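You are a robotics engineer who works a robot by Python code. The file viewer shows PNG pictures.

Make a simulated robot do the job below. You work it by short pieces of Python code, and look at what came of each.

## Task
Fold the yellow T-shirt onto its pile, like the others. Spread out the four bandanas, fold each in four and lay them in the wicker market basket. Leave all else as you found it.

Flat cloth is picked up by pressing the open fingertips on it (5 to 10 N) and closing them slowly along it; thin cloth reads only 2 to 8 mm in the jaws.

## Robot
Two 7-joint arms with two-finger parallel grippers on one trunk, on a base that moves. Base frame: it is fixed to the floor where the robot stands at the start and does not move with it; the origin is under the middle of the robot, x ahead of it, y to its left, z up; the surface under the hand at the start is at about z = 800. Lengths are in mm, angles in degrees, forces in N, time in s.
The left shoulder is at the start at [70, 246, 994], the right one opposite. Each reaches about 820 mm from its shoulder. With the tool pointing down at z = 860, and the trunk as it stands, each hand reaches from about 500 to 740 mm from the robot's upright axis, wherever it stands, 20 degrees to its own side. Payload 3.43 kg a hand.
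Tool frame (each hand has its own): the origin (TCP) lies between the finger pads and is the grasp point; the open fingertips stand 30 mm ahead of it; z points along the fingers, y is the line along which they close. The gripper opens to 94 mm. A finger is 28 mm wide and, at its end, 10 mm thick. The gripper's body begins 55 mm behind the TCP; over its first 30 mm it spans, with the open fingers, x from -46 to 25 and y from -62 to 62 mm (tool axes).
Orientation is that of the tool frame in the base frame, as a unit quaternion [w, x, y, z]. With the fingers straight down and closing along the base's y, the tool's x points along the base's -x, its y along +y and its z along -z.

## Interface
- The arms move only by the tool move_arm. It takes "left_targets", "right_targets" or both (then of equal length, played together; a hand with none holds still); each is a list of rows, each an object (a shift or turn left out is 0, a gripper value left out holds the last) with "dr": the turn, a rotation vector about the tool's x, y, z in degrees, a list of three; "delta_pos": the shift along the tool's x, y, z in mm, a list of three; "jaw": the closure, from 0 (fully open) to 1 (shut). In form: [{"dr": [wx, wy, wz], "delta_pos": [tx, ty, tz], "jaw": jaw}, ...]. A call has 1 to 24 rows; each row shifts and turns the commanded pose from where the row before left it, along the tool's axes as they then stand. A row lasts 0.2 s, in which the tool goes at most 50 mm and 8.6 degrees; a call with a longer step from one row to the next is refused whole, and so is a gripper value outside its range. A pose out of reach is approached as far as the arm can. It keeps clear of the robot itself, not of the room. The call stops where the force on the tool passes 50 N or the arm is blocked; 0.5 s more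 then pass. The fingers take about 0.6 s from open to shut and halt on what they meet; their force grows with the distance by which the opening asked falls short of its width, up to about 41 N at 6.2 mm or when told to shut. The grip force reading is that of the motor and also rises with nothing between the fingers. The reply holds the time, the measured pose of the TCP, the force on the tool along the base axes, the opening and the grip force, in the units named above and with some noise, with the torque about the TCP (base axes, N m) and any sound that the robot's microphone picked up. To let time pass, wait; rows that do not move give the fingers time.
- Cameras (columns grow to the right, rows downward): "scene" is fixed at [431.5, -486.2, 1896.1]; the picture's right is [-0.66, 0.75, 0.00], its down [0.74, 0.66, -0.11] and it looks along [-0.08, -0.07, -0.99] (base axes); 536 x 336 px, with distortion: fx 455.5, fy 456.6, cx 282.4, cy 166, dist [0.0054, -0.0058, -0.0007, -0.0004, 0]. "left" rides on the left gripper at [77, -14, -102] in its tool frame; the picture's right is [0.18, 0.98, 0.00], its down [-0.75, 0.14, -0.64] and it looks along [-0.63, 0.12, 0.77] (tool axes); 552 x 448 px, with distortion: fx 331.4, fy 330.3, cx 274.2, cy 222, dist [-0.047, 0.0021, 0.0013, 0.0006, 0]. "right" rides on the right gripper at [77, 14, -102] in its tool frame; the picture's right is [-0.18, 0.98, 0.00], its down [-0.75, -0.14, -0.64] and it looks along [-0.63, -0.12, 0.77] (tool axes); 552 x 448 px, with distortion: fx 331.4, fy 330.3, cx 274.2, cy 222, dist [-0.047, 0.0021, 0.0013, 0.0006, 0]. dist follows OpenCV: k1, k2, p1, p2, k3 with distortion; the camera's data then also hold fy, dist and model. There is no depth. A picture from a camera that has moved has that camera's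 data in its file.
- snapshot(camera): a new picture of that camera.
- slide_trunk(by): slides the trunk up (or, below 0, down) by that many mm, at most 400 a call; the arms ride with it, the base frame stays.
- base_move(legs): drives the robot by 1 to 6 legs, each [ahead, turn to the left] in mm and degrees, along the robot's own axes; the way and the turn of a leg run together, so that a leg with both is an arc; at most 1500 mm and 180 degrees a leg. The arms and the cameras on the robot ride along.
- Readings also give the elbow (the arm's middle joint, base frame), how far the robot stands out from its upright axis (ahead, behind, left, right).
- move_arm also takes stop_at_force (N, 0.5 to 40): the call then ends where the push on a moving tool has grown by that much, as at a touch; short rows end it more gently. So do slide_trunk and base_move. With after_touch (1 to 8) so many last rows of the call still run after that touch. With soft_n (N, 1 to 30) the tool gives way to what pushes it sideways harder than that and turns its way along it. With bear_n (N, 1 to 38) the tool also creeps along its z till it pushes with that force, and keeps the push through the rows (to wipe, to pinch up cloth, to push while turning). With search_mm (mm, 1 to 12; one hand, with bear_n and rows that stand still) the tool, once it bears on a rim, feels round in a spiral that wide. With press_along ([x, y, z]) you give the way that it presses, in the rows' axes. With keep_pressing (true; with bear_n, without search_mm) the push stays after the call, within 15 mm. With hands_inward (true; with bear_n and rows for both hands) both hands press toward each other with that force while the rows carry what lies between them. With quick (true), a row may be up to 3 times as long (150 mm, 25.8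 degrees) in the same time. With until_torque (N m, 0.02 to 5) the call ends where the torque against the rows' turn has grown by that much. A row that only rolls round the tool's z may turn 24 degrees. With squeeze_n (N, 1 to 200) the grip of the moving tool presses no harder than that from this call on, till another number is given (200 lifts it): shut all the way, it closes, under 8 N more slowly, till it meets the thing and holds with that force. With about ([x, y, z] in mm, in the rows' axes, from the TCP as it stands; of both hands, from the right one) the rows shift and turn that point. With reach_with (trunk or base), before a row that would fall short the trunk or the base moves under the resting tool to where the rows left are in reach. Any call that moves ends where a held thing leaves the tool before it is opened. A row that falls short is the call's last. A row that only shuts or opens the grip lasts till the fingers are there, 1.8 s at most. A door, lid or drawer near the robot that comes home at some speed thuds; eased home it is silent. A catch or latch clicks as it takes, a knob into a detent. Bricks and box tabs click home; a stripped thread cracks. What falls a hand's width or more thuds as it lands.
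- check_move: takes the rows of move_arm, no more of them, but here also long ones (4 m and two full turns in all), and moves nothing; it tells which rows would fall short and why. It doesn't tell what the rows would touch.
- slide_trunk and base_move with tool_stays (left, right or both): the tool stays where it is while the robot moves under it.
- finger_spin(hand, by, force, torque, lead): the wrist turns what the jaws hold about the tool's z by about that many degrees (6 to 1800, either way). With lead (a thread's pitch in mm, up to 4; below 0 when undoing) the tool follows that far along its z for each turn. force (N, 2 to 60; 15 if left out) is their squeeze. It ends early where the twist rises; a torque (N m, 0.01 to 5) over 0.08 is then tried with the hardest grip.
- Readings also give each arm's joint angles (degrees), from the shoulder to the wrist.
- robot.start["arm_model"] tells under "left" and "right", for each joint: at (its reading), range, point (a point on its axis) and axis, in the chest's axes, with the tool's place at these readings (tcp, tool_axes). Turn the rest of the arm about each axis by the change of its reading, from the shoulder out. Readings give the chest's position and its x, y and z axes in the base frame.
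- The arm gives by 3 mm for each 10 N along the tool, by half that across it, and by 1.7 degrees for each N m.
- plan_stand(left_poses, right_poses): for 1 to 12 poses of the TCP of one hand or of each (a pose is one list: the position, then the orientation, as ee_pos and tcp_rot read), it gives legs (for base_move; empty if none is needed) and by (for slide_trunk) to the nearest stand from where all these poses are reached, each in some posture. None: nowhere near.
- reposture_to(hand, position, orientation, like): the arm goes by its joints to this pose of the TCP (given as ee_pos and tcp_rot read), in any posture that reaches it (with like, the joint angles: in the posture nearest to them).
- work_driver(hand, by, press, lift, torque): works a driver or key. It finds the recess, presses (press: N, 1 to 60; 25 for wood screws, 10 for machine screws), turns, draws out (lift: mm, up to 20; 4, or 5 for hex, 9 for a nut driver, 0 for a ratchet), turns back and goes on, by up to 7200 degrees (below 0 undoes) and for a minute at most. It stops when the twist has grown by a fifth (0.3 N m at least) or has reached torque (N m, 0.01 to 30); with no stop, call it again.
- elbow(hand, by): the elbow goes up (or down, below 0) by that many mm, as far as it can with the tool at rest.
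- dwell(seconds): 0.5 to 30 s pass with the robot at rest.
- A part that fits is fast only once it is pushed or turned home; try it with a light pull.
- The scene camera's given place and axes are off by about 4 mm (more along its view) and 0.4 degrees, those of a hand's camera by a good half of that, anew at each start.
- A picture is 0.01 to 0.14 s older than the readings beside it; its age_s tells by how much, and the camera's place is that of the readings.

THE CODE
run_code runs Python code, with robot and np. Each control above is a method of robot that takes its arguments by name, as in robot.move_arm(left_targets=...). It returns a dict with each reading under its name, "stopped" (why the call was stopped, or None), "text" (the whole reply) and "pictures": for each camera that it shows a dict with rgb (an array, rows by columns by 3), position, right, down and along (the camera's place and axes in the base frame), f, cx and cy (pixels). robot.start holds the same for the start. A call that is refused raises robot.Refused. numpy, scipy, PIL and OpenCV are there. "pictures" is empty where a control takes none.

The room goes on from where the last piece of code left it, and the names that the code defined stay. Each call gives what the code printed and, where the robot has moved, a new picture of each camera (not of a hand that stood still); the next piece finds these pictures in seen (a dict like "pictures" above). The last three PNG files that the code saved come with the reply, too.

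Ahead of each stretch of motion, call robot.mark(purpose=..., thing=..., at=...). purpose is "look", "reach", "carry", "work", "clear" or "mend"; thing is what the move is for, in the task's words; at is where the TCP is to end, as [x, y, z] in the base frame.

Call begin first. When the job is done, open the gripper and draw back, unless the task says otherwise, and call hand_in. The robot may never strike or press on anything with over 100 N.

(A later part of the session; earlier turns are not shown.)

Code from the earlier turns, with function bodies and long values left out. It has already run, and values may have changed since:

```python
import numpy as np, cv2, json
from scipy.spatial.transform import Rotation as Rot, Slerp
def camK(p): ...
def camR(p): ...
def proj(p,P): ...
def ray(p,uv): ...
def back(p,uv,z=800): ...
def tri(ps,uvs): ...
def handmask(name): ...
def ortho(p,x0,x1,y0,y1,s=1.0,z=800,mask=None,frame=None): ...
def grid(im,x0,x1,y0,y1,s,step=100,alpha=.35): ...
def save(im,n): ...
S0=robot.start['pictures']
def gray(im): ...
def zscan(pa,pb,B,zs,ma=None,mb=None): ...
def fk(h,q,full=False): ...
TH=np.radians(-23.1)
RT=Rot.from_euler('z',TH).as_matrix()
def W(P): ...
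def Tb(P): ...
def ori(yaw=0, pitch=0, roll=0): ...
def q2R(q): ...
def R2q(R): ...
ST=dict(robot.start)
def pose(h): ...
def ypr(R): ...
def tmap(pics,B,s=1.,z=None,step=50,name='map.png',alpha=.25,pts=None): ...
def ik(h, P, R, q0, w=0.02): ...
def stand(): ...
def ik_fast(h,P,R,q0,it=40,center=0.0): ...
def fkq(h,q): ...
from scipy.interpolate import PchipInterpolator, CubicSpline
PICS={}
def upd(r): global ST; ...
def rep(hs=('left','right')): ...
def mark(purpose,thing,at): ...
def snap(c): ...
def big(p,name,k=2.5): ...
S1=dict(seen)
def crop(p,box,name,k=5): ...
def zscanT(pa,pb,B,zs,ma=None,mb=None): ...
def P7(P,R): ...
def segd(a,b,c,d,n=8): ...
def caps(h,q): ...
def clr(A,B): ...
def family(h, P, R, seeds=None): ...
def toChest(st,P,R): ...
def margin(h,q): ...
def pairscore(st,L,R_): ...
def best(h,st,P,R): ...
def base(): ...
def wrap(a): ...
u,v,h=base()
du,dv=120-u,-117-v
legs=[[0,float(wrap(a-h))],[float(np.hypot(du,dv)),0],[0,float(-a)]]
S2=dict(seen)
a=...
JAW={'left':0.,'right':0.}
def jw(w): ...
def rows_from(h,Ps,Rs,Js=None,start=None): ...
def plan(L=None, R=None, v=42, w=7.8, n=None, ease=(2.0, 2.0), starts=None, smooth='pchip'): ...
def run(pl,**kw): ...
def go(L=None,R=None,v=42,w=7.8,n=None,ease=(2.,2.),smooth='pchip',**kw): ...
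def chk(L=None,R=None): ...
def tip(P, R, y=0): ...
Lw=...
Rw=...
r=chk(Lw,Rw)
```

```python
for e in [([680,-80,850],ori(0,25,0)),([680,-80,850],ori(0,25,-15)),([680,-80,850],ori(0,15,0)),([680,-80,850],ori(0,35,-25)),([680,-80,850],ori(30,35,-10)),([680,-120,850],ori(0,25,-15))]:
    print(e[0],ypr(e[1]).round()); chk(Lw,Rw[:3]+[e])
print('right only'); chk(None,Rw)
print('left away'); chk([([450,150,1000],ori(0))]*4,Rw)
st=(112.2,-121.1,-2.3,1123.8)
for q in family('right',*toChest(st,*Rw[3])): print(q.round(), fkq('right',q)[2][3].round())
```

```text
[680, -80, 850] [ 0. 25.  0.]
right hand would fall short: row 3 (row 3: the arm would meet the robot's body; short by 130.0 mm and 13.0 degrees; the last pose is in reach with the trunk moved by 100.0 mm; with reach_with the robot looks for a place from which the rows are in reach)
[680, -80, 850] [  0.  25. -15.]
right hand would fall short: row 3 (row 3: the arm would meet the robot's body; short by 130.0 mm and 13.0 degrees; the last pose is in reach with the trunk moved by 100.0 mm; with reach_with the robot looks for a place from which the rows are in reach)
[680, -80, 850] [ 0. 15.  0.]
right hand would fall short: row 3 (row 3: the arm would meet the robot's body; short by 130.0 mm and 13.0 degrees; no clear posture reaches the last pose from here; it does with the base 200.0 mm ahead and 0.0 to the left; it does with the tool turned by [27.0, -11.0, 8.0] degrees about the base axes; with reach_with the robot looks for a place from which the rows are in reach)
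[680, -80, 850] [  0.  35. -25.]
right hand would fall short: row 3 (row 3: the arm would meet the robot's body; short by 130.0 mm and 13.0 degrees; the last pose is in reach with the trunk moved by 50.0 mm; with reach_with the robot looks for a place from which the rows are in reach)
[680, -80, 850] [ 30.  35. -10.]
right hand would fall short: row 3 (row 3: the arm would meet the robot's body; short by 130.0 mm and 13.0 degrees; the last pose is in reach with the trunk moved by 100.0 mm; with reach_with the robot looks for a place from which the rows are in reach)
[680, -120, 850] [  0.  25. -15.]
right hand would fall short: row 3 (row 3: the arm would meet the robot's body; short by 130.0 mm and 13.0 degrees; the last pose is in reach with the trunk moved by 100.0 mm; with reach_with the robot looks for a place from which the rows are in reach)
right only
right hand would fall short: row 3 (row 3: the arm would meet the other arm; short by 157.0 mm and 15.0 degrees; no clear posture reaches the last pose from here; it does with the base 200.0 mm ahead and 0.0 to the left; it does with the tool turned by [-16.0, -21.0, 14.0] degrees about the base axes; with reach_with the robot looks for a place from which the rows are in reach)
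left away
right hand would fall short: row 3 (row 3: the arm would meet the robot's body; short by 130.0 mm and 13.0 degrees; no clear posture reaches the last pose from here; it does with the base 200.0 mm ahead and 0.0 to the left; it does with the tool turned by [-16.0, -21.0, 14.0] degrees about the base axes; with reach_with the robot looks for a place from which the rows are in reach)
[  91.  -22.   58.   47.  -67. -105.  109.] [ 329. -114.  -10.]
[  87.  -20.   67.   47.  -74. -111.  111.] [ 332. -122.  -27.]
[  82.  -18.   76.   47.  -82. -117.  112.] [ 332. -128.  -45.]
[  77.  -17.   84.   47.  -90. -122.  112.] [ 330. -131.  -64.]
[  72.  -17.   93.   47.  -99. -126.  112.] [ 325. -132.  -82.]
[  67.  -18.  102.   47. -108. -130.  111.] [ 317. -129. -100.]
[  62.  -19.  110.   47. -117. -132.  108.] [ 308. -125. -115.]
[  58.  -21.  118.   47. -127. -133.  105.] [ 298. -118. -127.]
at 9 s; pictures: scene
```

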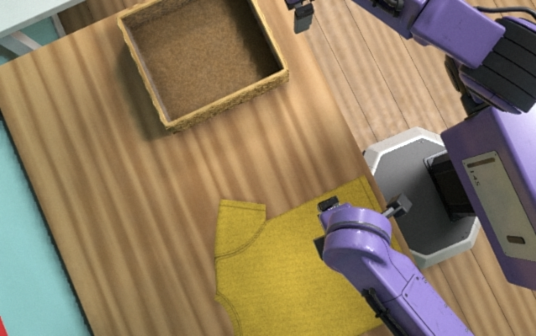

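```python
def curst():
    c,C=stand(); return (c[0],c[1],np.degrees(np.arctan2(C[1,0],C[0,0])),c[2])
def follow(h,wps,st=None,q=None,start=None,n=12,verbose=True):
    st=curst() if st is None else st; q=np.array(ST[h+'_joint angles']) if q is None else np.array(q,float)
    if start is None:
        p,T=fk(h,q); C=Rot.from_euler('z',st[2],degrees=True).as_matrix(); P0,R0=C@p+[st[0],st[1],st[3]],C@T
    else: P0,R0=start
    out=[]
    for wp in wps:
        P1,R1=np.array(wp[0],float),wp[1]; sl=Slerp([0,1],Rot.from_matrix([R0,R1])); worst=0
        for t in np.linspace(0,1,n+1)[1:]:
            q,e=ik_fast(h,*toChest(st,P0+(P1-P0)*t,sl(t).as_matrix()),q,it=10); worst=max(worst,e)
        if verbose: print(h,P1,q.round().astype(int),'err',round(worst,1),'elbow',fkq(h,q)[2][3].round())
        out.append((q,worst)); P0,R0=P1,R1
    return out
follow('right',[Rw[0],Rw[1],([680,-305,860],ori(0,16,-3)),Rw[2],Rw[3]]); follow('left',Lw)
for hd in (-2.3,8,15):
    st=(112.2,-121.1,hd,1123.8); print('heading',hd)
    for nm,h,wp in [('F0','right',Rw[1]),('F1','right',Rw[3]),('N0','left',Lw[1]),('N1','left',Lw[3])]:
        F=family(h,*toChest(st,*wp))
        if F: print(nm,'q2 max',max(F,key=lambda q:q[1]).round())
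crop(snap('scene'),(380,0,536,336),'a.png',4)
```

```text
right [ 680. -330.  930.] [141 -22  -8  97  47 -40 -10] err 0.2 elbow [ 262. -141.  192.]
right [ 680. -330.  842.] [129 -20  -7  94  47 -28 -17] err 0.1 elbow [ 301. -150.  148.]
right [ 680. -305.  860.] [132 -22  -3  94  33 -27  -1] err 0.1 elbow [ 289. -139.  159.]
right [ 680. -200.  940.] [140 -22  19  86 -16 -48  62] err 0.3 elbow [ 261. -129.  185.]
right [680. -80. 850.] [  91  -22   58   47  -67 -106  109] err 0.1 elbow [ 329. -114.  -11.]
left [ 393. -260.  930.] [ 109   -5   77  102   87   85 -102] err 0.0 elbow [342. 194.  88.]
left [ 393. -260.  842.] [101  -8  68 100  81  76 -97] err 0.1 elbow [350. 178.  41.]
left [ 393. -200.  885.] [103  15  71 123  75  64 -89] err 0.2 elbow [352. 295.  55.]
left [ 393. -145.  850.] [ 96  36  63 135  61  46 -86] err 0.3 elbow [320. 394.  12.]
heading -2.3
F0 q2 max [107.  36.  52.  94. -74. -61.  72.]
F1 q2 max [  72.  -17.   93.   47.  -99. -126.  112.]
N0 q2 max [  70.   -2.   89.  100.   39.  112. -113.]
N1 q2 max [  61.   42.   93.  135.   45.   74. -106.]
heading 8
F0 q2 max [131.  30.  15. 105. -65. -35.  67.]
F1 q2 max [  72.    2.   93.   66.  -86. -137.  128.]
N0 q2 max [  64.  -13.   91.   91.   29.  119. -126.]
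N1 q2 max [  61.   30.   93.  126.   48.   78. -115.]
heading 15
F0 q2 max [140.  27.  -1. 112. -60. -23.  61.]
F1 q2 max [  75.   13.   89.   77.  -78. -140.  137.]
N0 q2 max [  61.  -20.   91.   85.   24.  122. -134.]
N1 q2 max [  68.   22.   87.  121.   55.   73. -117.]
at 9 s; pictures: a.png
```

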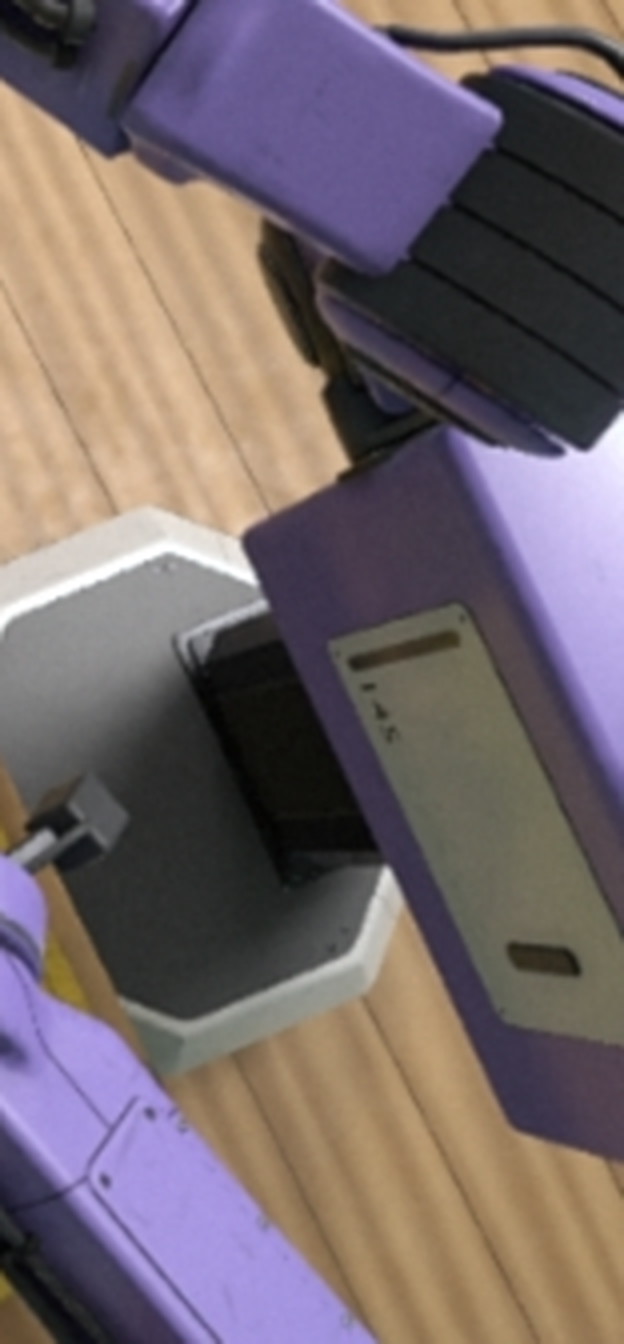

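```python
st=curst()
RF=[([672,-330,910],ori(0,20,0)),([678,-330,845],ori(0,20,0)),([675,-200,935],ori(0,25,-10)),([672,-85,855],ori(0,30,-22))]
F=family('right',*toChest(st,*RF[0]))
for q in F[::2]: print(q.round())
qa=max(F,key=lambda q:q[1]); 
for q in [f for f in F if f[1]>15 and f[2]>0][::2]:
    print('start',q.round()); follow('right',RF[1:],q=q)
def jpath(h,q1,other=None):
    st=curst(); C=Rot.from_euler('z',st[2],degrees=True).as_matrix(); o='left' if h=='right' else 'right'
    qo=np.array(ST[o+'_joint angles']) if other is None else other; q0=np.array(ST[h+'_joint angles'])
    for t in np.linspace(0,1,6):
        q=q0+(q1-q0)*t; p,T=fk(h,q); print((C@p+[st[0],st[1],st[3]]).round(),ypr(C@T).round(),round(clr(caps(h,q)[1:],caps(o,qo)[1:])))
jpath('right',qa)
```

```text
[141. -22.  -6. 102.  53. -28. -22.]
[142. -14.  -0. 102.  31. -23.  -8.]
[142.  -8.   4. 102.   9. -22.   8.]
[141.  -1.   8. 102. -11. -23.  25.]
[140.   6.  13. 102. -32. -26.  42.]
[137.  15.  21. 102. -50. -34.  57.]
[131.  27.  31. 102. -64. -46.  68.]
[120.  38.  46. 102. -73. -60.  75.]
start [137.  15.  21. 102. -50. -34.  57.]
right [ 678. -330.  845.] [128  10  17  98 -56 -25  60] err 0.1 elbow [ 314. -289.  154.]
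right [ 675. -200.  935.] [139 -11  27  94 -41 -43  78] err 0.0 elbow [ 275. -176.  195.]
right [672. -85. 855.] [109 -22  43  66 -60 -80 110] err 0.0 elbow [ 324. -119.   63.]
start [131.  27.  31. 102. -64. -46.  68.]
right [ 678. -330.  845.] [122  23  29  98 -72 -38  72] err 0.1 elbow [ 314. -346.  123.]
right [ 675. -200.  935.] [131   1  38  94 -57 -56  90] err 0.0 elbow [ 303. -232.  174.]
right [672. -85. 855.] [109 -22  43  66 -60 -80 110] err 0.0 elbow [ 324. -119.   63.]
start [120.  38.  46. 102. -73. -60.  75.]
right [ 678. -330.  845.] [112  35  45  98 -81 -53  77] err 0.0 elbow [ 309. -393.   76.]
right [ 675. -200.  935.] [121  11  50  94 -68 -71  98] err 0.3 elbow [ 326. -279.  135.]
right [672. -85. 855.] [107 -20  46  66 -63 -82 111] err 0.0 elbow [ 329. -127.   56.]
[ 422. -619. 1133.] [-2.  0. -0.] 156
[ 436. -594. 1025.] [ -1. -25.  -3.] 148
[ 463. -554.  939.] [  4. -34. -11.] 148
[ 514. -487.  875.] [ 11. -26. -14.] 125
[ 586. -399.  858.] [ 11.  -5. -12.] 104
[ 672. -330.  910.] [-0. 20.  0.] 78
at 9 s; pictures: none, as the robot has not moved
```

```python
def repo(h,P,R,like=None):
    a=dict(hand=h,position=[float(x) for x in W(P)],orientation=R2q(RT@R))
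    if like is not None: a['like']=[float(x) for x in like]
    return upd(robot.reposture_to(**a))
P=[655,-335,990]; R=ori(0,20,0)
F=family('right',*toChest(st,P,R)); qa=max(F,key=lambda q:q[1]); print([q.round() for q in F[-4:]],qa.round()); jpath('right',qa)
mark('reach','yellow T-shirt, right sleeve',P)
r=repo('right',P,R,qa); rep()
chk(Lw,RF)
```

```text
[array([142.,  32.,  34., 107., -54., -56.,  66.]), array([137.,  37.,  41., 107., -58., -63.,  70.]), array([131.,  42.,  49., 107., -62., -70.,  74.]), array([124.,  46.,  57., 107., -65., -76.,  77.])] [124.  46.  57. 107. -65. -76.  77.]
[ 422. -619. 1133.] [-2.  0. -0.] 156
[ 431. -576. 1018.] [  2. -27.   2.] 154
[ 450. -521.  940.] [ 11. -38.  -1.] 149
[ 495. -450.  895.] [ 17. -30.  -6.] 116
[ 568. -373.  906.] [15. -9. -8.] 74
[ 655. -335.  990.] [-0. 20.  0.] 29
left [ 527.  -208.3 1142.6] [-2.3 -0.   0. ] F [-0.4  0.3 -0.1] w 94.0 g 0.0 q [ 130    5   80   81   93  112 -144] elb [ 419.  109. 1305.]
right [ 654.9 -335.4  990.1] [-0.1 20.   0.1] F [-1.3  0.8 -0.5] w 94.0 g 0.0 q [128  44  52 107 -63 -73  75] elb [ 353. -560. 1248.]
chest [ 112.1 -121.6 1123. ] head -2.3 t 13.0
every row is in reach
at 13 s; pictures: scene, right
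```

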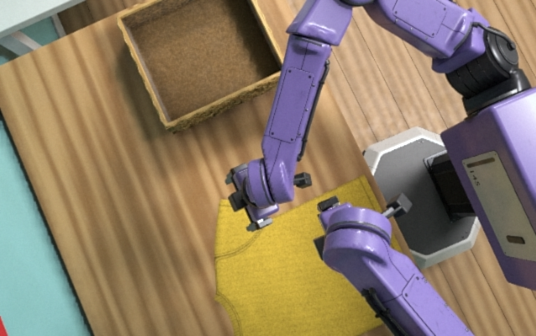

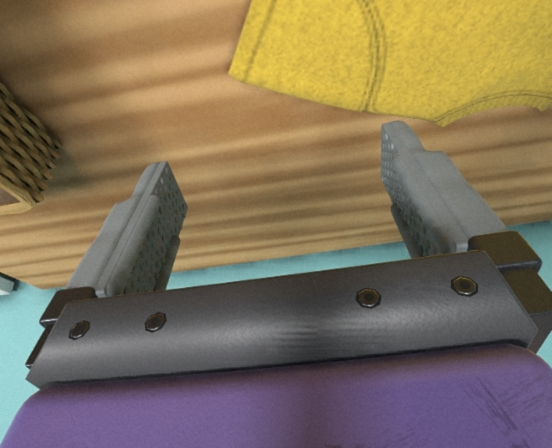

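```python
S3=dict(seen)
X,e=tri([S0['right'],S1['right'],S3['right']],[(191.2,241.3),(206.5,185),(228.5,73)]); print(Tb(X).round(1),np.round(e,1))
def yellow(im):
    hsv=cv2.cvtColor(im,cv2.COLOR_RGB2HSV); return (hsv[...,0]>20)&(hsv[...,0]<34)&(hsv[...,1]>140)
def zscanY(pa,pb,B,zs):
    o=[]
    for z in zs:
        a,m1=ortho(pa,*B,s=1,z=z,frame=W); b,m2=ortho(pb,*B,s=1,z=z,frame=W); m=m1&m2
        o.append(((yellow(a)!=yellow(b))&m).sum())
    return np.array(o)
zs=np.arange(802,824,1); o=zscanY(S1['right'],S3['right'],(670,800,-390,-200),zs); print(zs[o.argmin()],o)
o=zscanY(S1['left'],S2['left'],(470,560,0,100),zs); print(zs[o.argmin()],o)
tmap([('right',S1['right']),('right',S3['right'])],(560,860,-450,-50),3,z=812,name='a.png')
```

```text
[ 721.3 -375.2  800.8] [0.9 0.4 0.9]
806 [161 169 162 163 150 167 166 171 153 175 156 172 174 181 185 180 173 181
 191 199 207 194]
802 [ 106  170  217  267  335  387  445  501  547  612  668  724  780  830
  891  942  998 1060 1105 1166 1223 1274]
at 13 s; pictures: a.png
```

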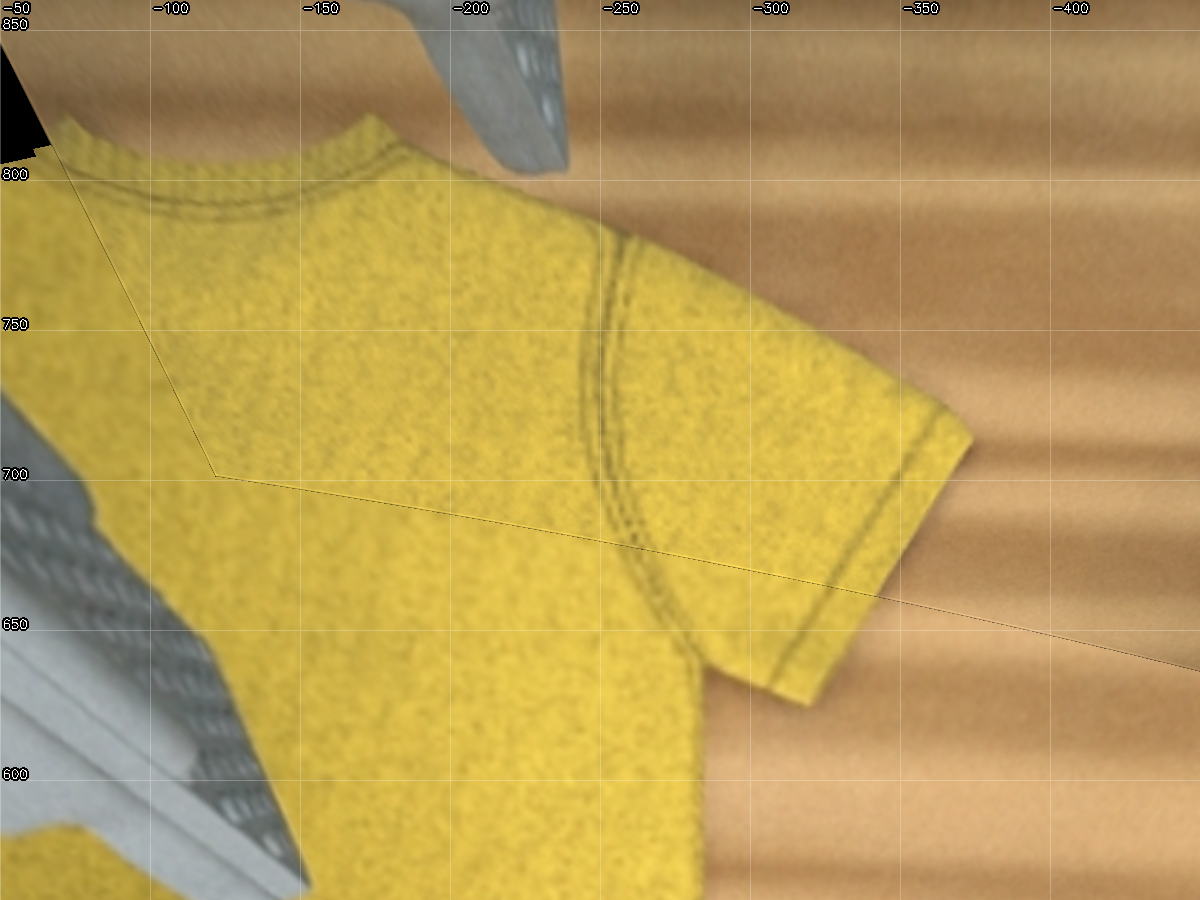

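```python
ZT=800.
B=(330,880,-450,200)
a=tmap([('right',S1['right']),('left',S1['left']),('left',S2['left'])],B,2,z=801,name='a.png')
b=tmap([('scene',S3['scene'])],B,2,z=801,name='b.png')
for nm,p,uv in [('sleeve tip',S0['scene'],(664/3-.33,598/3-.33)),('sleeve low',S0['scene'],(797/3-.33,613/3-.33)),('hem L',S0['scene'],(1279/3-.33,907/3-.33))]:
    print(nm,Tb(back(p,[uv],801)).round(1))
print(Tb(back(S1['right'],[(206.5,185),(253,139)],801)).round(1))
print(Tb(back(S0['left'],np.array([(915,0),(1655,622)])/3,800)).round(1))
print(Tb(back(S2['right'],np.array([(485,0),(77,130)])/2.5,800)).round(1))
```

```text
sleeve tip [[ 705.3 -373.8  801. ]]
sleeve low [[ 614.2 -317.6  801. ]]
hem L [[370.2  50.1 801. ]]
[[ 721.7 -375.1  801. ]
 [ 629.1 -317.9  801. ]]
[[358.1  91.9 800. ]
 [356.7 471.3 800. ]]
[[ 365.  -698.9  800. ]
 [ 366.3 -915.2  800. ]]
at 13 s; pictures: a.png, b.png
```

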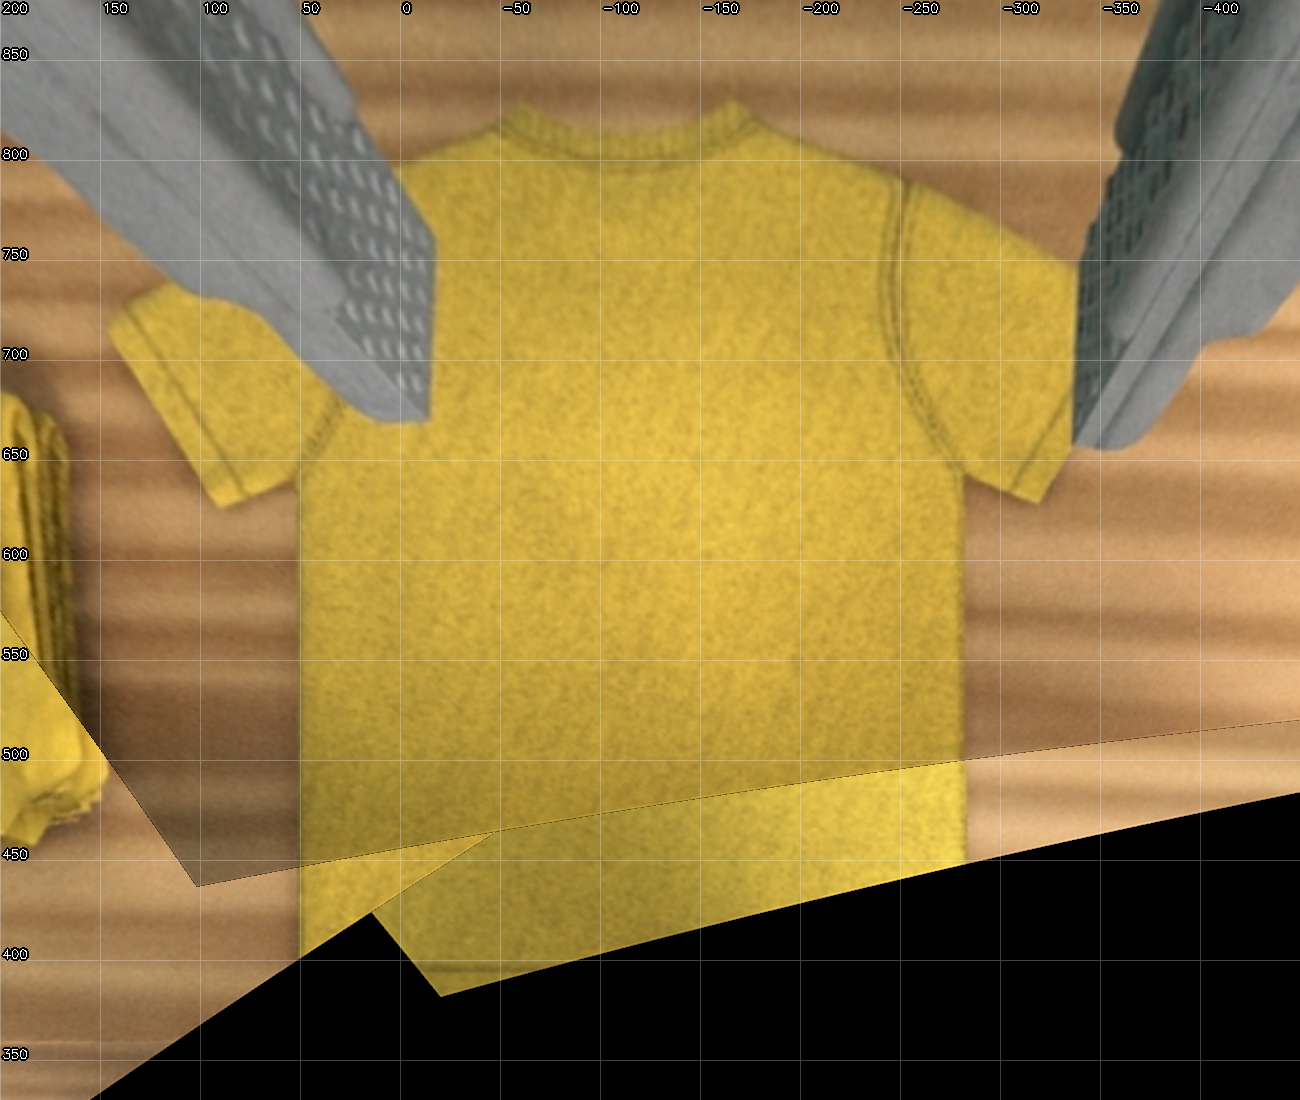

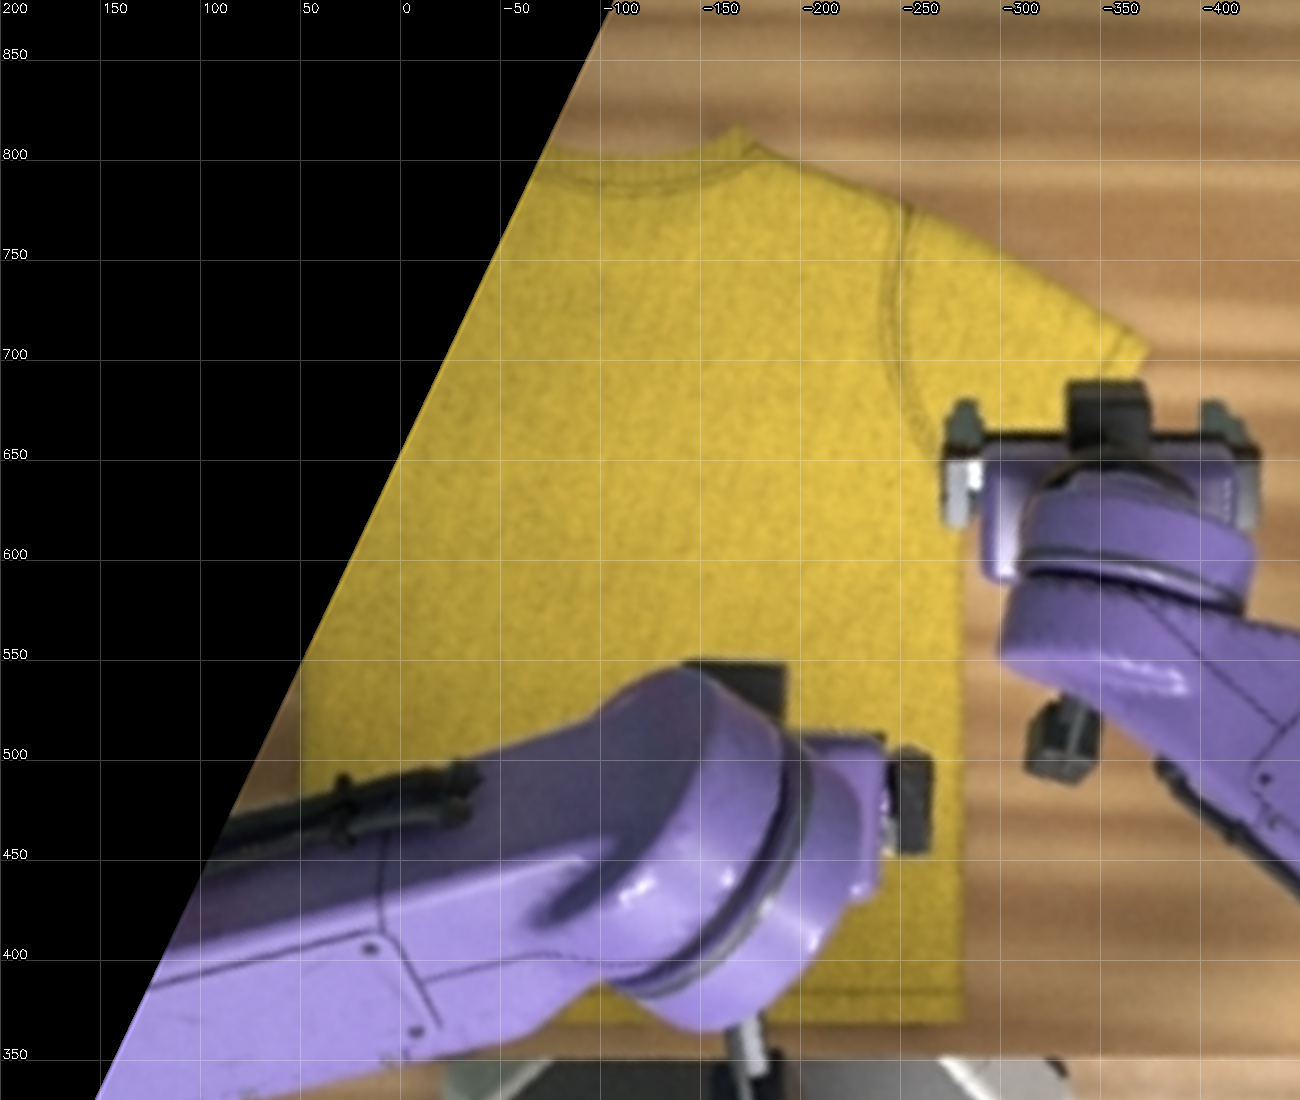

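```python
SC_OFF=W([12,-1,0])
def scn(p=None):
    p=dict(snap('scene') if p is None else p); p['position']=np.array(p['position'])+SC_OFF; return p
mark('reach','yellow T-shirt, right hem corner and sleeve',[398,-259,842])
pl=plan(L=[([440,-240,1010],ori(0,-3,0),60),([398,-259,880],ori(0,0,0),38),([398,-259,842],ori(0,0,0),38)],
        R=[([675,-334,930],ori(0,20,0),60),([690,-333,870],ori(0,20,0),38),([694,-333,845],ori(0,20,0),38)])
print(len(pl['left'])); print(robot.check_move(left_targets=pl['left'],right_targets=pl['right'])['text'])
r=run(pl); rep()
```

```text
11
every row is in reach
["left joints allow a turn about the tool's z of: [80.0, -340.0]", "right joints allow a turn about the tool's z of: [100.0, -240.0]"]
left [ 397.1 -259.3  841.4] [-0.1 -0.   0.2] F [-0.1 -0.1  0.1] w 38.1 g 0.0 q [102  -9  68 101  77  76 -93] elb [ 466.   37. 1173.]
right [ 694.  -332.8  844.6] [-0.1 20.2 -0.3] F [-0.5 -1.  -0.2] w 38.1 g 0.1 q [109  35  48  94 -80 -55  74] elb [ 409. -527. 1186.]
chest [ 112.  -121.6 1123.9] head -2.3 t 15.8
at 16 s; pictures: scene, right, left
```

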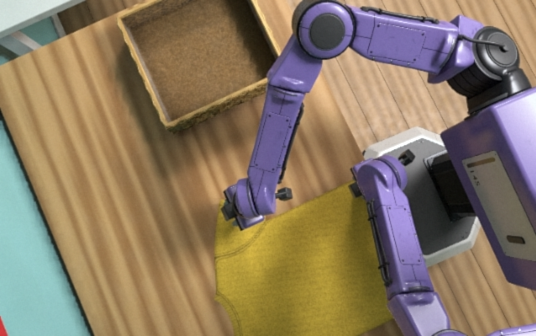

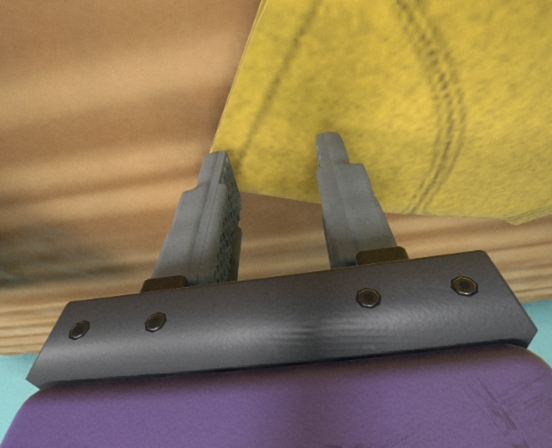

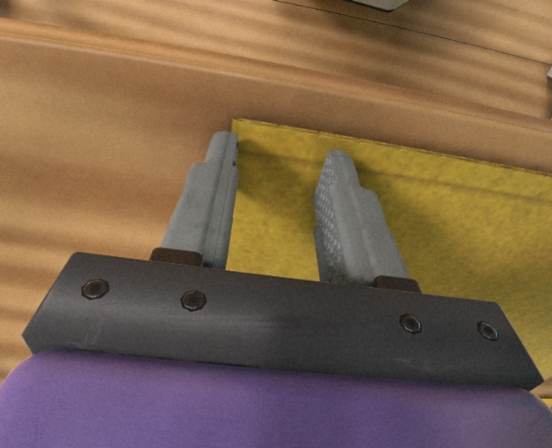

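```python
def run(pl,**kw):
    N=len(next(iter(pl.values()))); nch=int(np.ceil(N/24)); sz=int(np.ceil(N/nch))
    for i in range(0,N,sz):
        r=upd(robot.move_arm(**{h+'_targets':rows[i:i+sz] for h,rows in pl.items()},**kw))
        for h,rows in pl.items():
            for row in rows[i:i+sz]:
                if 'jaw' in row: JAW[h]=row['jaw']
        extra=[l for l in r['text'].split('\n') if l.split(':')[0] not in robot.start and not l.startswith('at ') and 'joints allow' not in l]
        if extra: print(extra)
        if r['stopped']: break
    return r
mark('reach','yellow T-shirt, right hem corner and sleeve',[398,-245,831])
r=run({h:[{} for _ in range(7)] for h in ('left','right')},bear_n=7); rep()
def closing(w0,side,step=5.,last=12.):
    # side: +1 keeps the finger at the tool's +y in place, -1 the other, 0 closes about the middle
    ws=[w0]
    while ws[-1]-step>=last: ws.append(ws[-1]-step)
    rows=[{'jaw':jw(b),'delta_pos':[0,side*(a-b)/2,0]} for a,b in zip(ws[:-1],ws[1:])]
    rows.append({'jaw':1.,'delta_pos':[0,side*(ws[-1]-5)/2,0]})
    return rows+[{},{}]
r=run({'left':closing(38,1),'right':closing(38,1)},bear_n=7); rep()
```

```text
['left_mean force: [0.26, -0.08, 1.95]', 'right_mean force: [-0.92, 0.2, 1.51]']
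left [ 397.4 -259.1  832.4] [-0.1  0.   0.4] F [1.5 0.1 6.4] w 38.1 g 0.0 q [101 -10  67 100  76  75 -93] elb [ 466.   35. 1168.]
right [ 698.  -332.6  835.7] [ 0.1 20.2 -0.4] F [-1.7 -0.6  5.7] w 38.1 g 0.1 q [107  34  48  92 -81 -54  74] elb [ 413. -523. 1181.]
chest [ 111.  -121.1 1124.1] head -2.3 t 17.4
['left_mean force: [-1.04, -1.79, 7.42]', 'right_mean force: [-1.06, -1.69, 7.56]']
left [ 397.  -243.4  832.5] [-0.2 -0.2 -0.2] F [-0.1 -1.9  7.1] w 3.7 g 41.8 q [102  -7  66 104  76  74 -92] elb [ 470.   50. 1170.]
right [ 698.5 -317.2  835.7] [ 0.1 20.3 -0.2] F [-0.5 -1.9  7.6] w 3.3 g 8.4 q [107  31  48  92 -80 -54  75] elb [ 419. -512. 1182.]
chest [ 110.7 -121.6 1123.9] head -2.3 t 19.3
at 19 s; pictures: scene, right, left
```

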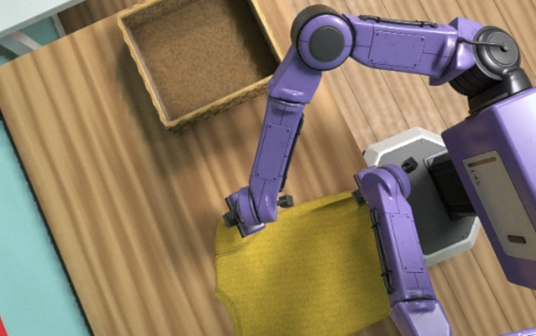

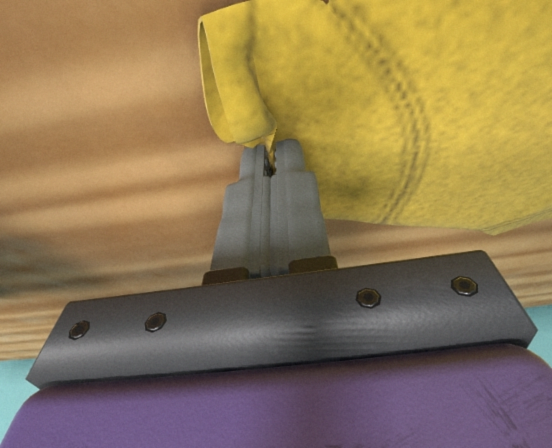

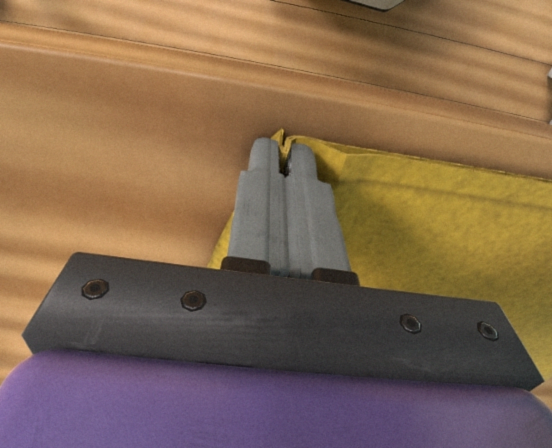

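```python
def tippos(h,x=0):
    P,R=pose(h); return P+R@np.array([x,0,30.])
def tcp_for(T,R,x=0): return np.array(T,float)-R@np.array([x,0,30.])
def arc(T0,T1,o0,o1,hk=.9,ths=(25,55,90,125,155,180),x=0):
    T0=np.array(T0,float); T1=np.array(T1,float); L=np.linalg.norm((T1-T0)[:2])/2; out=[]
    for th in ths:
        s=(1-np.cos(np.radians(th)))/2; T=T0+(T1-T0)*s+[0,0,hk*L*np.sin(np.radians(th))]
        R=ori(*(np.array(o0)+(np.array(o1)-np.array(o0))*th/180)); out.append((tcp_for(T,R,x),R))
    return out
tl=tippos('left'); tr=tippos('right',14); print(tl,tr)
AL=arc(tl,[tl[0],-169,812],(0,0,0),(0,-5,-45),hk=.9)
AR=arc(tr,[tr[0],-95,812],(0,20,0),(0,28,-25),hk=.85,x=14)
chk(AL,AR)
mark('work','yellow T-shirt: fold the right side in',AR[-1][0])
r=go(AL[:3],AR[:3],v=25,w=6,ease=(2,1)); rep()
```

```text
[ 396.90127474 -243.43356275  802.50030023] [ 695.79553058 -317.28453455  802.70860051]
every row is in reach
left [ 399.  -193.9  866.2] [  0.   -2.7 -22.3] F [ 0.1 -0.5 -0.5] w 3.7 g 40.9 q [100  20  68 127  66  55 -83] elb [ 474.  185. 1161.]
right [ 696.7 -198.9  931.5] [  0.2  23.6 -12.4] F [-0.8 -0.4  0. ] w 3.3 g 8.2 q [117   8  52  86 -65 -75  94] elb [ 436. -401. 1241.]
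chest [ 112.2 -121.5 1123.6] head -2.3 t 21.7
at 22 s; pictures: scene, right, left
```

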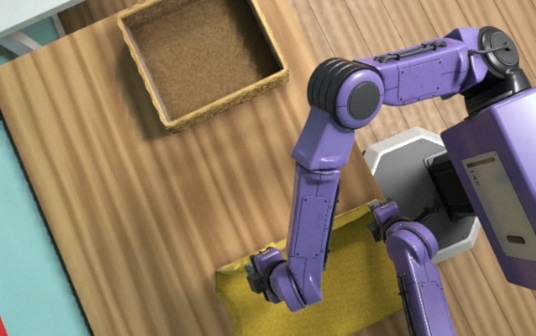

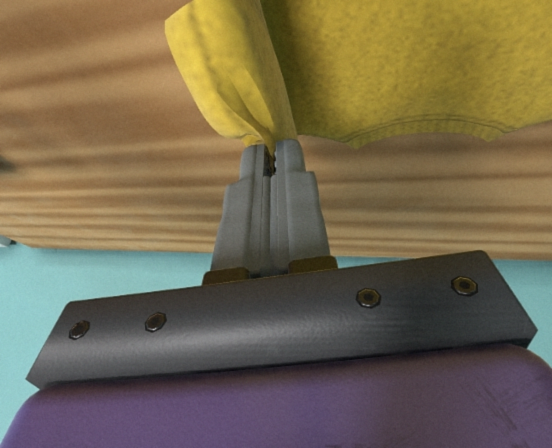

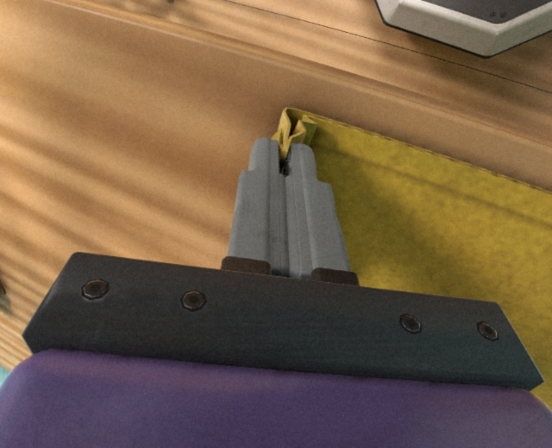

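```python
r=go(AL[3:],AR[3:],v=25,w=6,ease=(1,2)); rep()
def views(B,s=2.,z=803,cams=('left','right','scene'),name='m.png'):
    ims=[]
    for c in cams:
        p=scn(PICS[c]) if c=='scene' else PICS[c]
        ims.append(tmap([(c,p)],B,s,z=z,name=None))
    save(np.hstack(ims),name)
views((340,860,-320,80),1.4)
```

```text
left [ 398.5 -147.2  833.1] [  0.1  -4.7 -45.3] F [ 1.1 -0.1  1.6] w 3.7 g 41.1 q [ 87  44  60 134  52  28 -84] elb [ 423.  297. 1096.]
right [696.1 -81.8 842.4] [ -0.   28.2 -25.2] F [-0.6 -1.   1.2] w 3.3 g 8.1 q [ 94 -21  53  50 -69 -94 107] elb [ 440. -256. 1125.]
chest [ 111.9 -121.  1124.1] head -2.3 t 24.1
Traceback (most recent call last):
  File "code23", line 9, in <module>
    views((340,860,-320,80),1.4)
    ~~~~~^^^^^^^^^^^^^^^^^^^^^^^
  File "code23", line 6, in views
    p=scn(PICS[c]) if c=='scene' else PICS[c]
                                      ~~~~^^^
KeyError: 'left'
at 24 s; pictures: scene, right, left
```

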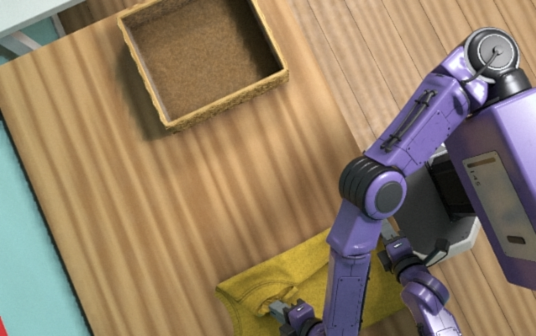

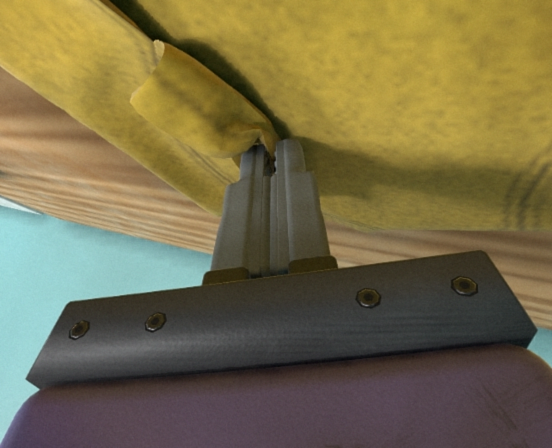

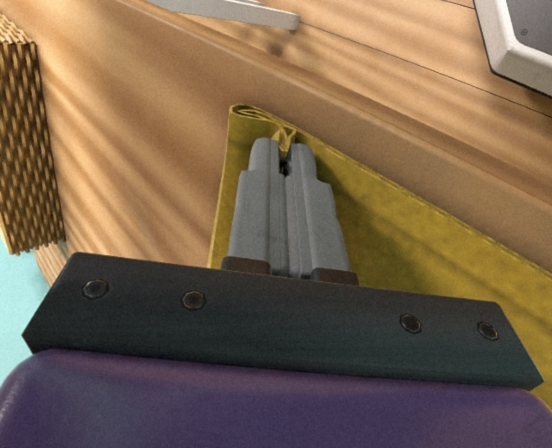

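```python
def views(B,s=2.,z=803,cams=('left','right','scene'),name='m.png',fresh=True,**kw):
    ims=[]
    for c in cams:
        p=snap(c) if fresh else PICS[c]
        if c=='scene': p=scn(p)
        ims.append(tmap([(c,p)],B,s,z=z,name=None,**kw))
    save(np.hstack(ims),name)
views((340,860,-320,80),1.4)
crop(PICS['scene'],(200,200,430,336),'a.png',6)
```

```text
at 24 s; pictures: m.png, a.png
```

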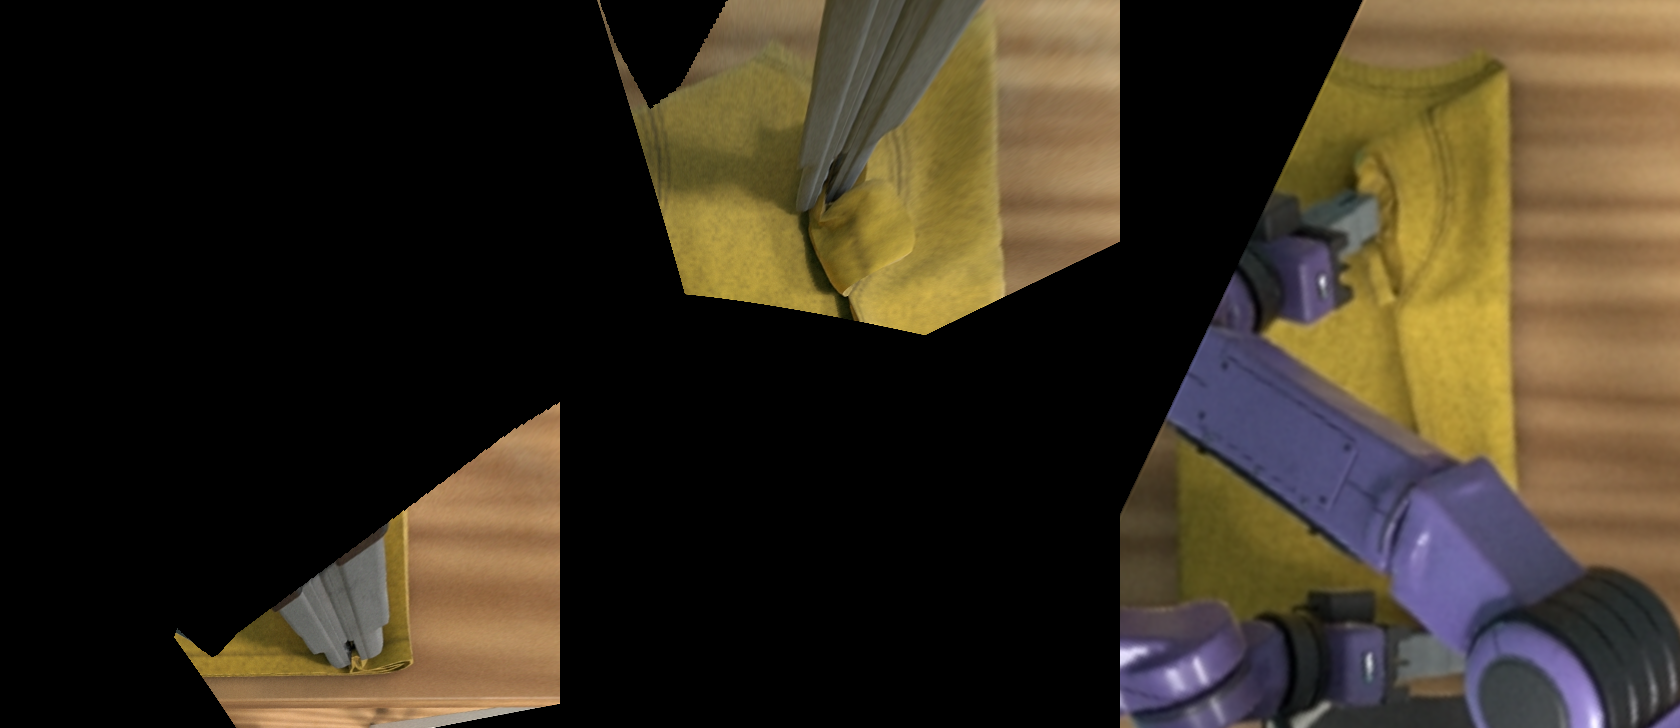

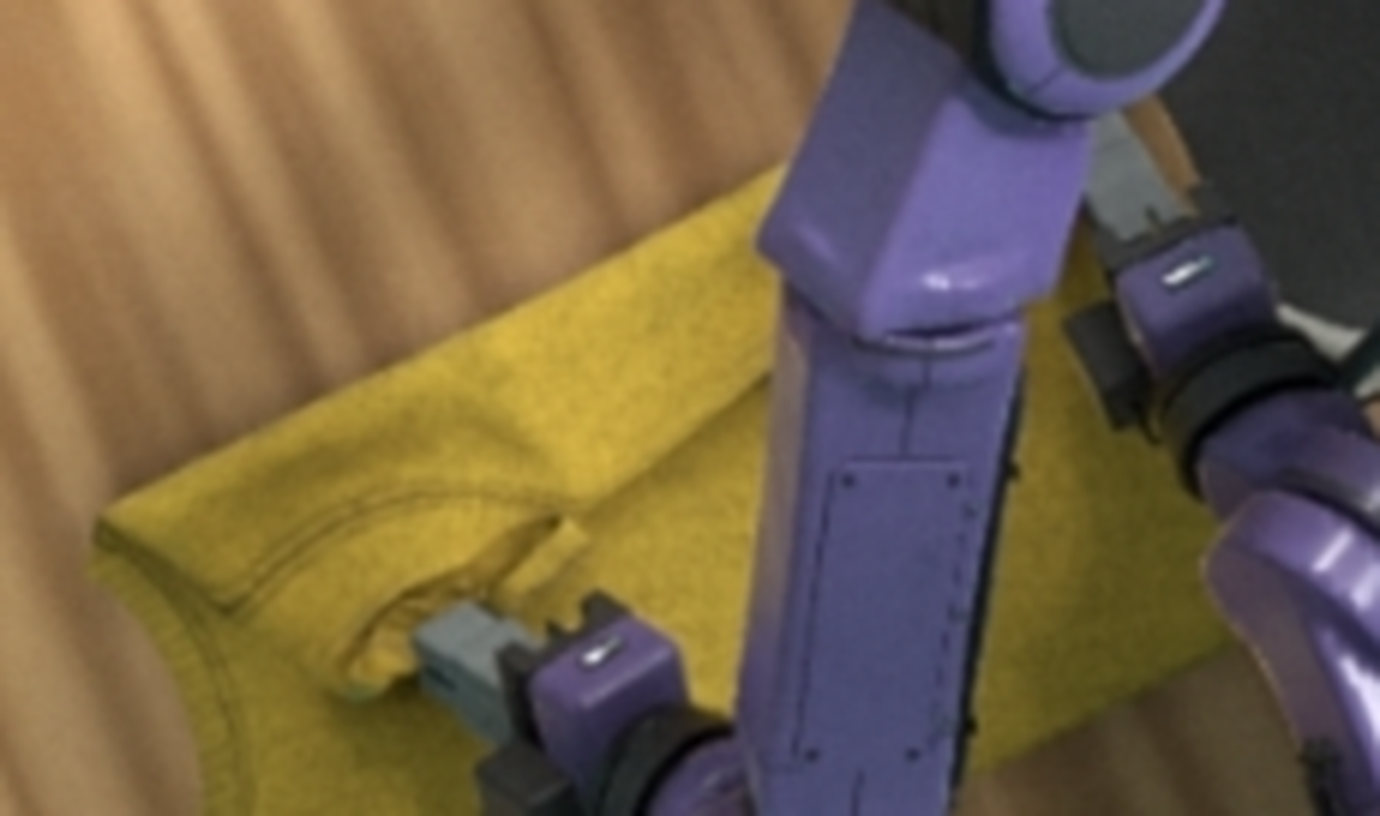

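```python
Pl,Rl=pose('left'); Pr,Rr=pose('right')
mark('clear','yellow T-shirt',[400,-60,930])
Lr=[(Pl+[0,8,3],Rl,None),(Pl+[0,16,8],Rl,16),(Pl+[0,45,22],Rl,22),([410,-30,930],ori(0,-3,-20),38)]
Rr_=[(Pr+[0,0,1],Rr,None),(Pr+[0,6,5],Rr,16),(Pr+[-8,22,25],Rr,22),([650,-80,960],ori(0,20,-5),38)]
chk(Lr,Rr_)
r=go(Lr[:2],Rr_[:2],v=8,n=4,ease=(0,0)); r=go(Lr[2:],Rr_[2:],v=25,w=6); rep()
```

```text
left hand would fall short: row 4 (row 4: joint 4 at its end (1 is at the shoulder); short by 59.0 mm and 14.0 degrees; the last pose is in reach with the trunk moved by 50.0 mm; with reach_with the robot looks for a place from which the rows are in reach)
['left hand out of reach, approached as far as the arm can: row 5 (row 5: joint 4 at its end (1 is at the shoulder); short by 25.0 mm and 6.0 degrees)']
left [401.6 -72.7 877.2] [  0.1  -4.4 -35.9] F [ 0.3  0.  -0.8] w 31.8 g 0.1 q [ 108   57   51  144   75   38 -106] elb [ 374.  347. 1161.]
right [667.3 -63.4 918.3] [ -0.4  23.2 -13. ] F [-0.3 -0.7  0.1] w 31.8 g 0.1 q [103  -9  67  68 -66 -94 107] elb [ 452. -311. 1178.]
chest [ 112.2 -121.1 1124.5] head -2.3 t 27.3
at 27 s; pictures: scene, right, left
```

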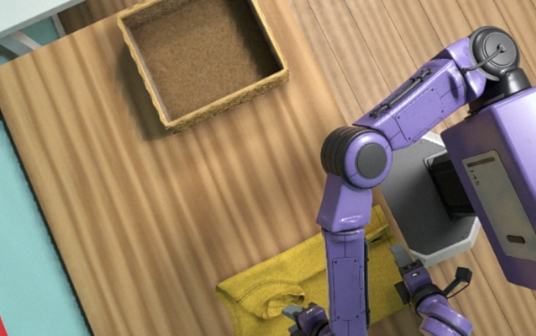

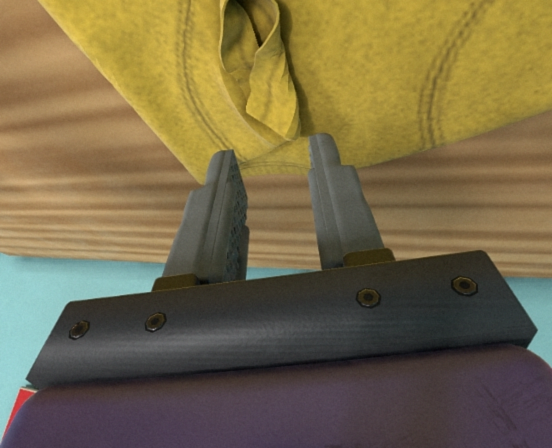

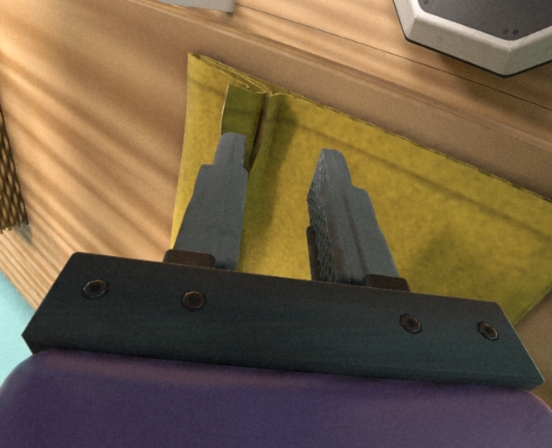

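```python
def go(L=None,R=None,v=42,w=7.8,n=None,ease=(2.,2.),smooth='pchip',force=False,dry=False,**kw):
    pl=plan(L,R,v,w,n,ease,smooth=smooth); N=len(next(iter(pl.values())))
    if N<=24: t=robot.check_move(**{h+'_targets':x for h,x in pl.items()})['text']
    else:
        p2=plan(L,R,v*N/20,w*N/20,None,(0,0),smooth=smooth); t=robot.check_move(**{h+'_targets':x[:24] for h,x in p2.items()})['text']
    if dry: print(N,'rows:',t); return 'every row is in reach' in t
    if 'every row is in reach' not in t and not force: raise RuntimeError(f'{N} rows: '+t)
    return run(pl,**kw)
views((340,860,-320,80),1.4)
big(PICS['right'],'a.png',2.5); big(PICS['left'],'b.png',2.5)
```

```text
at 27 s; pictures: m.png, a.png, b.png
```

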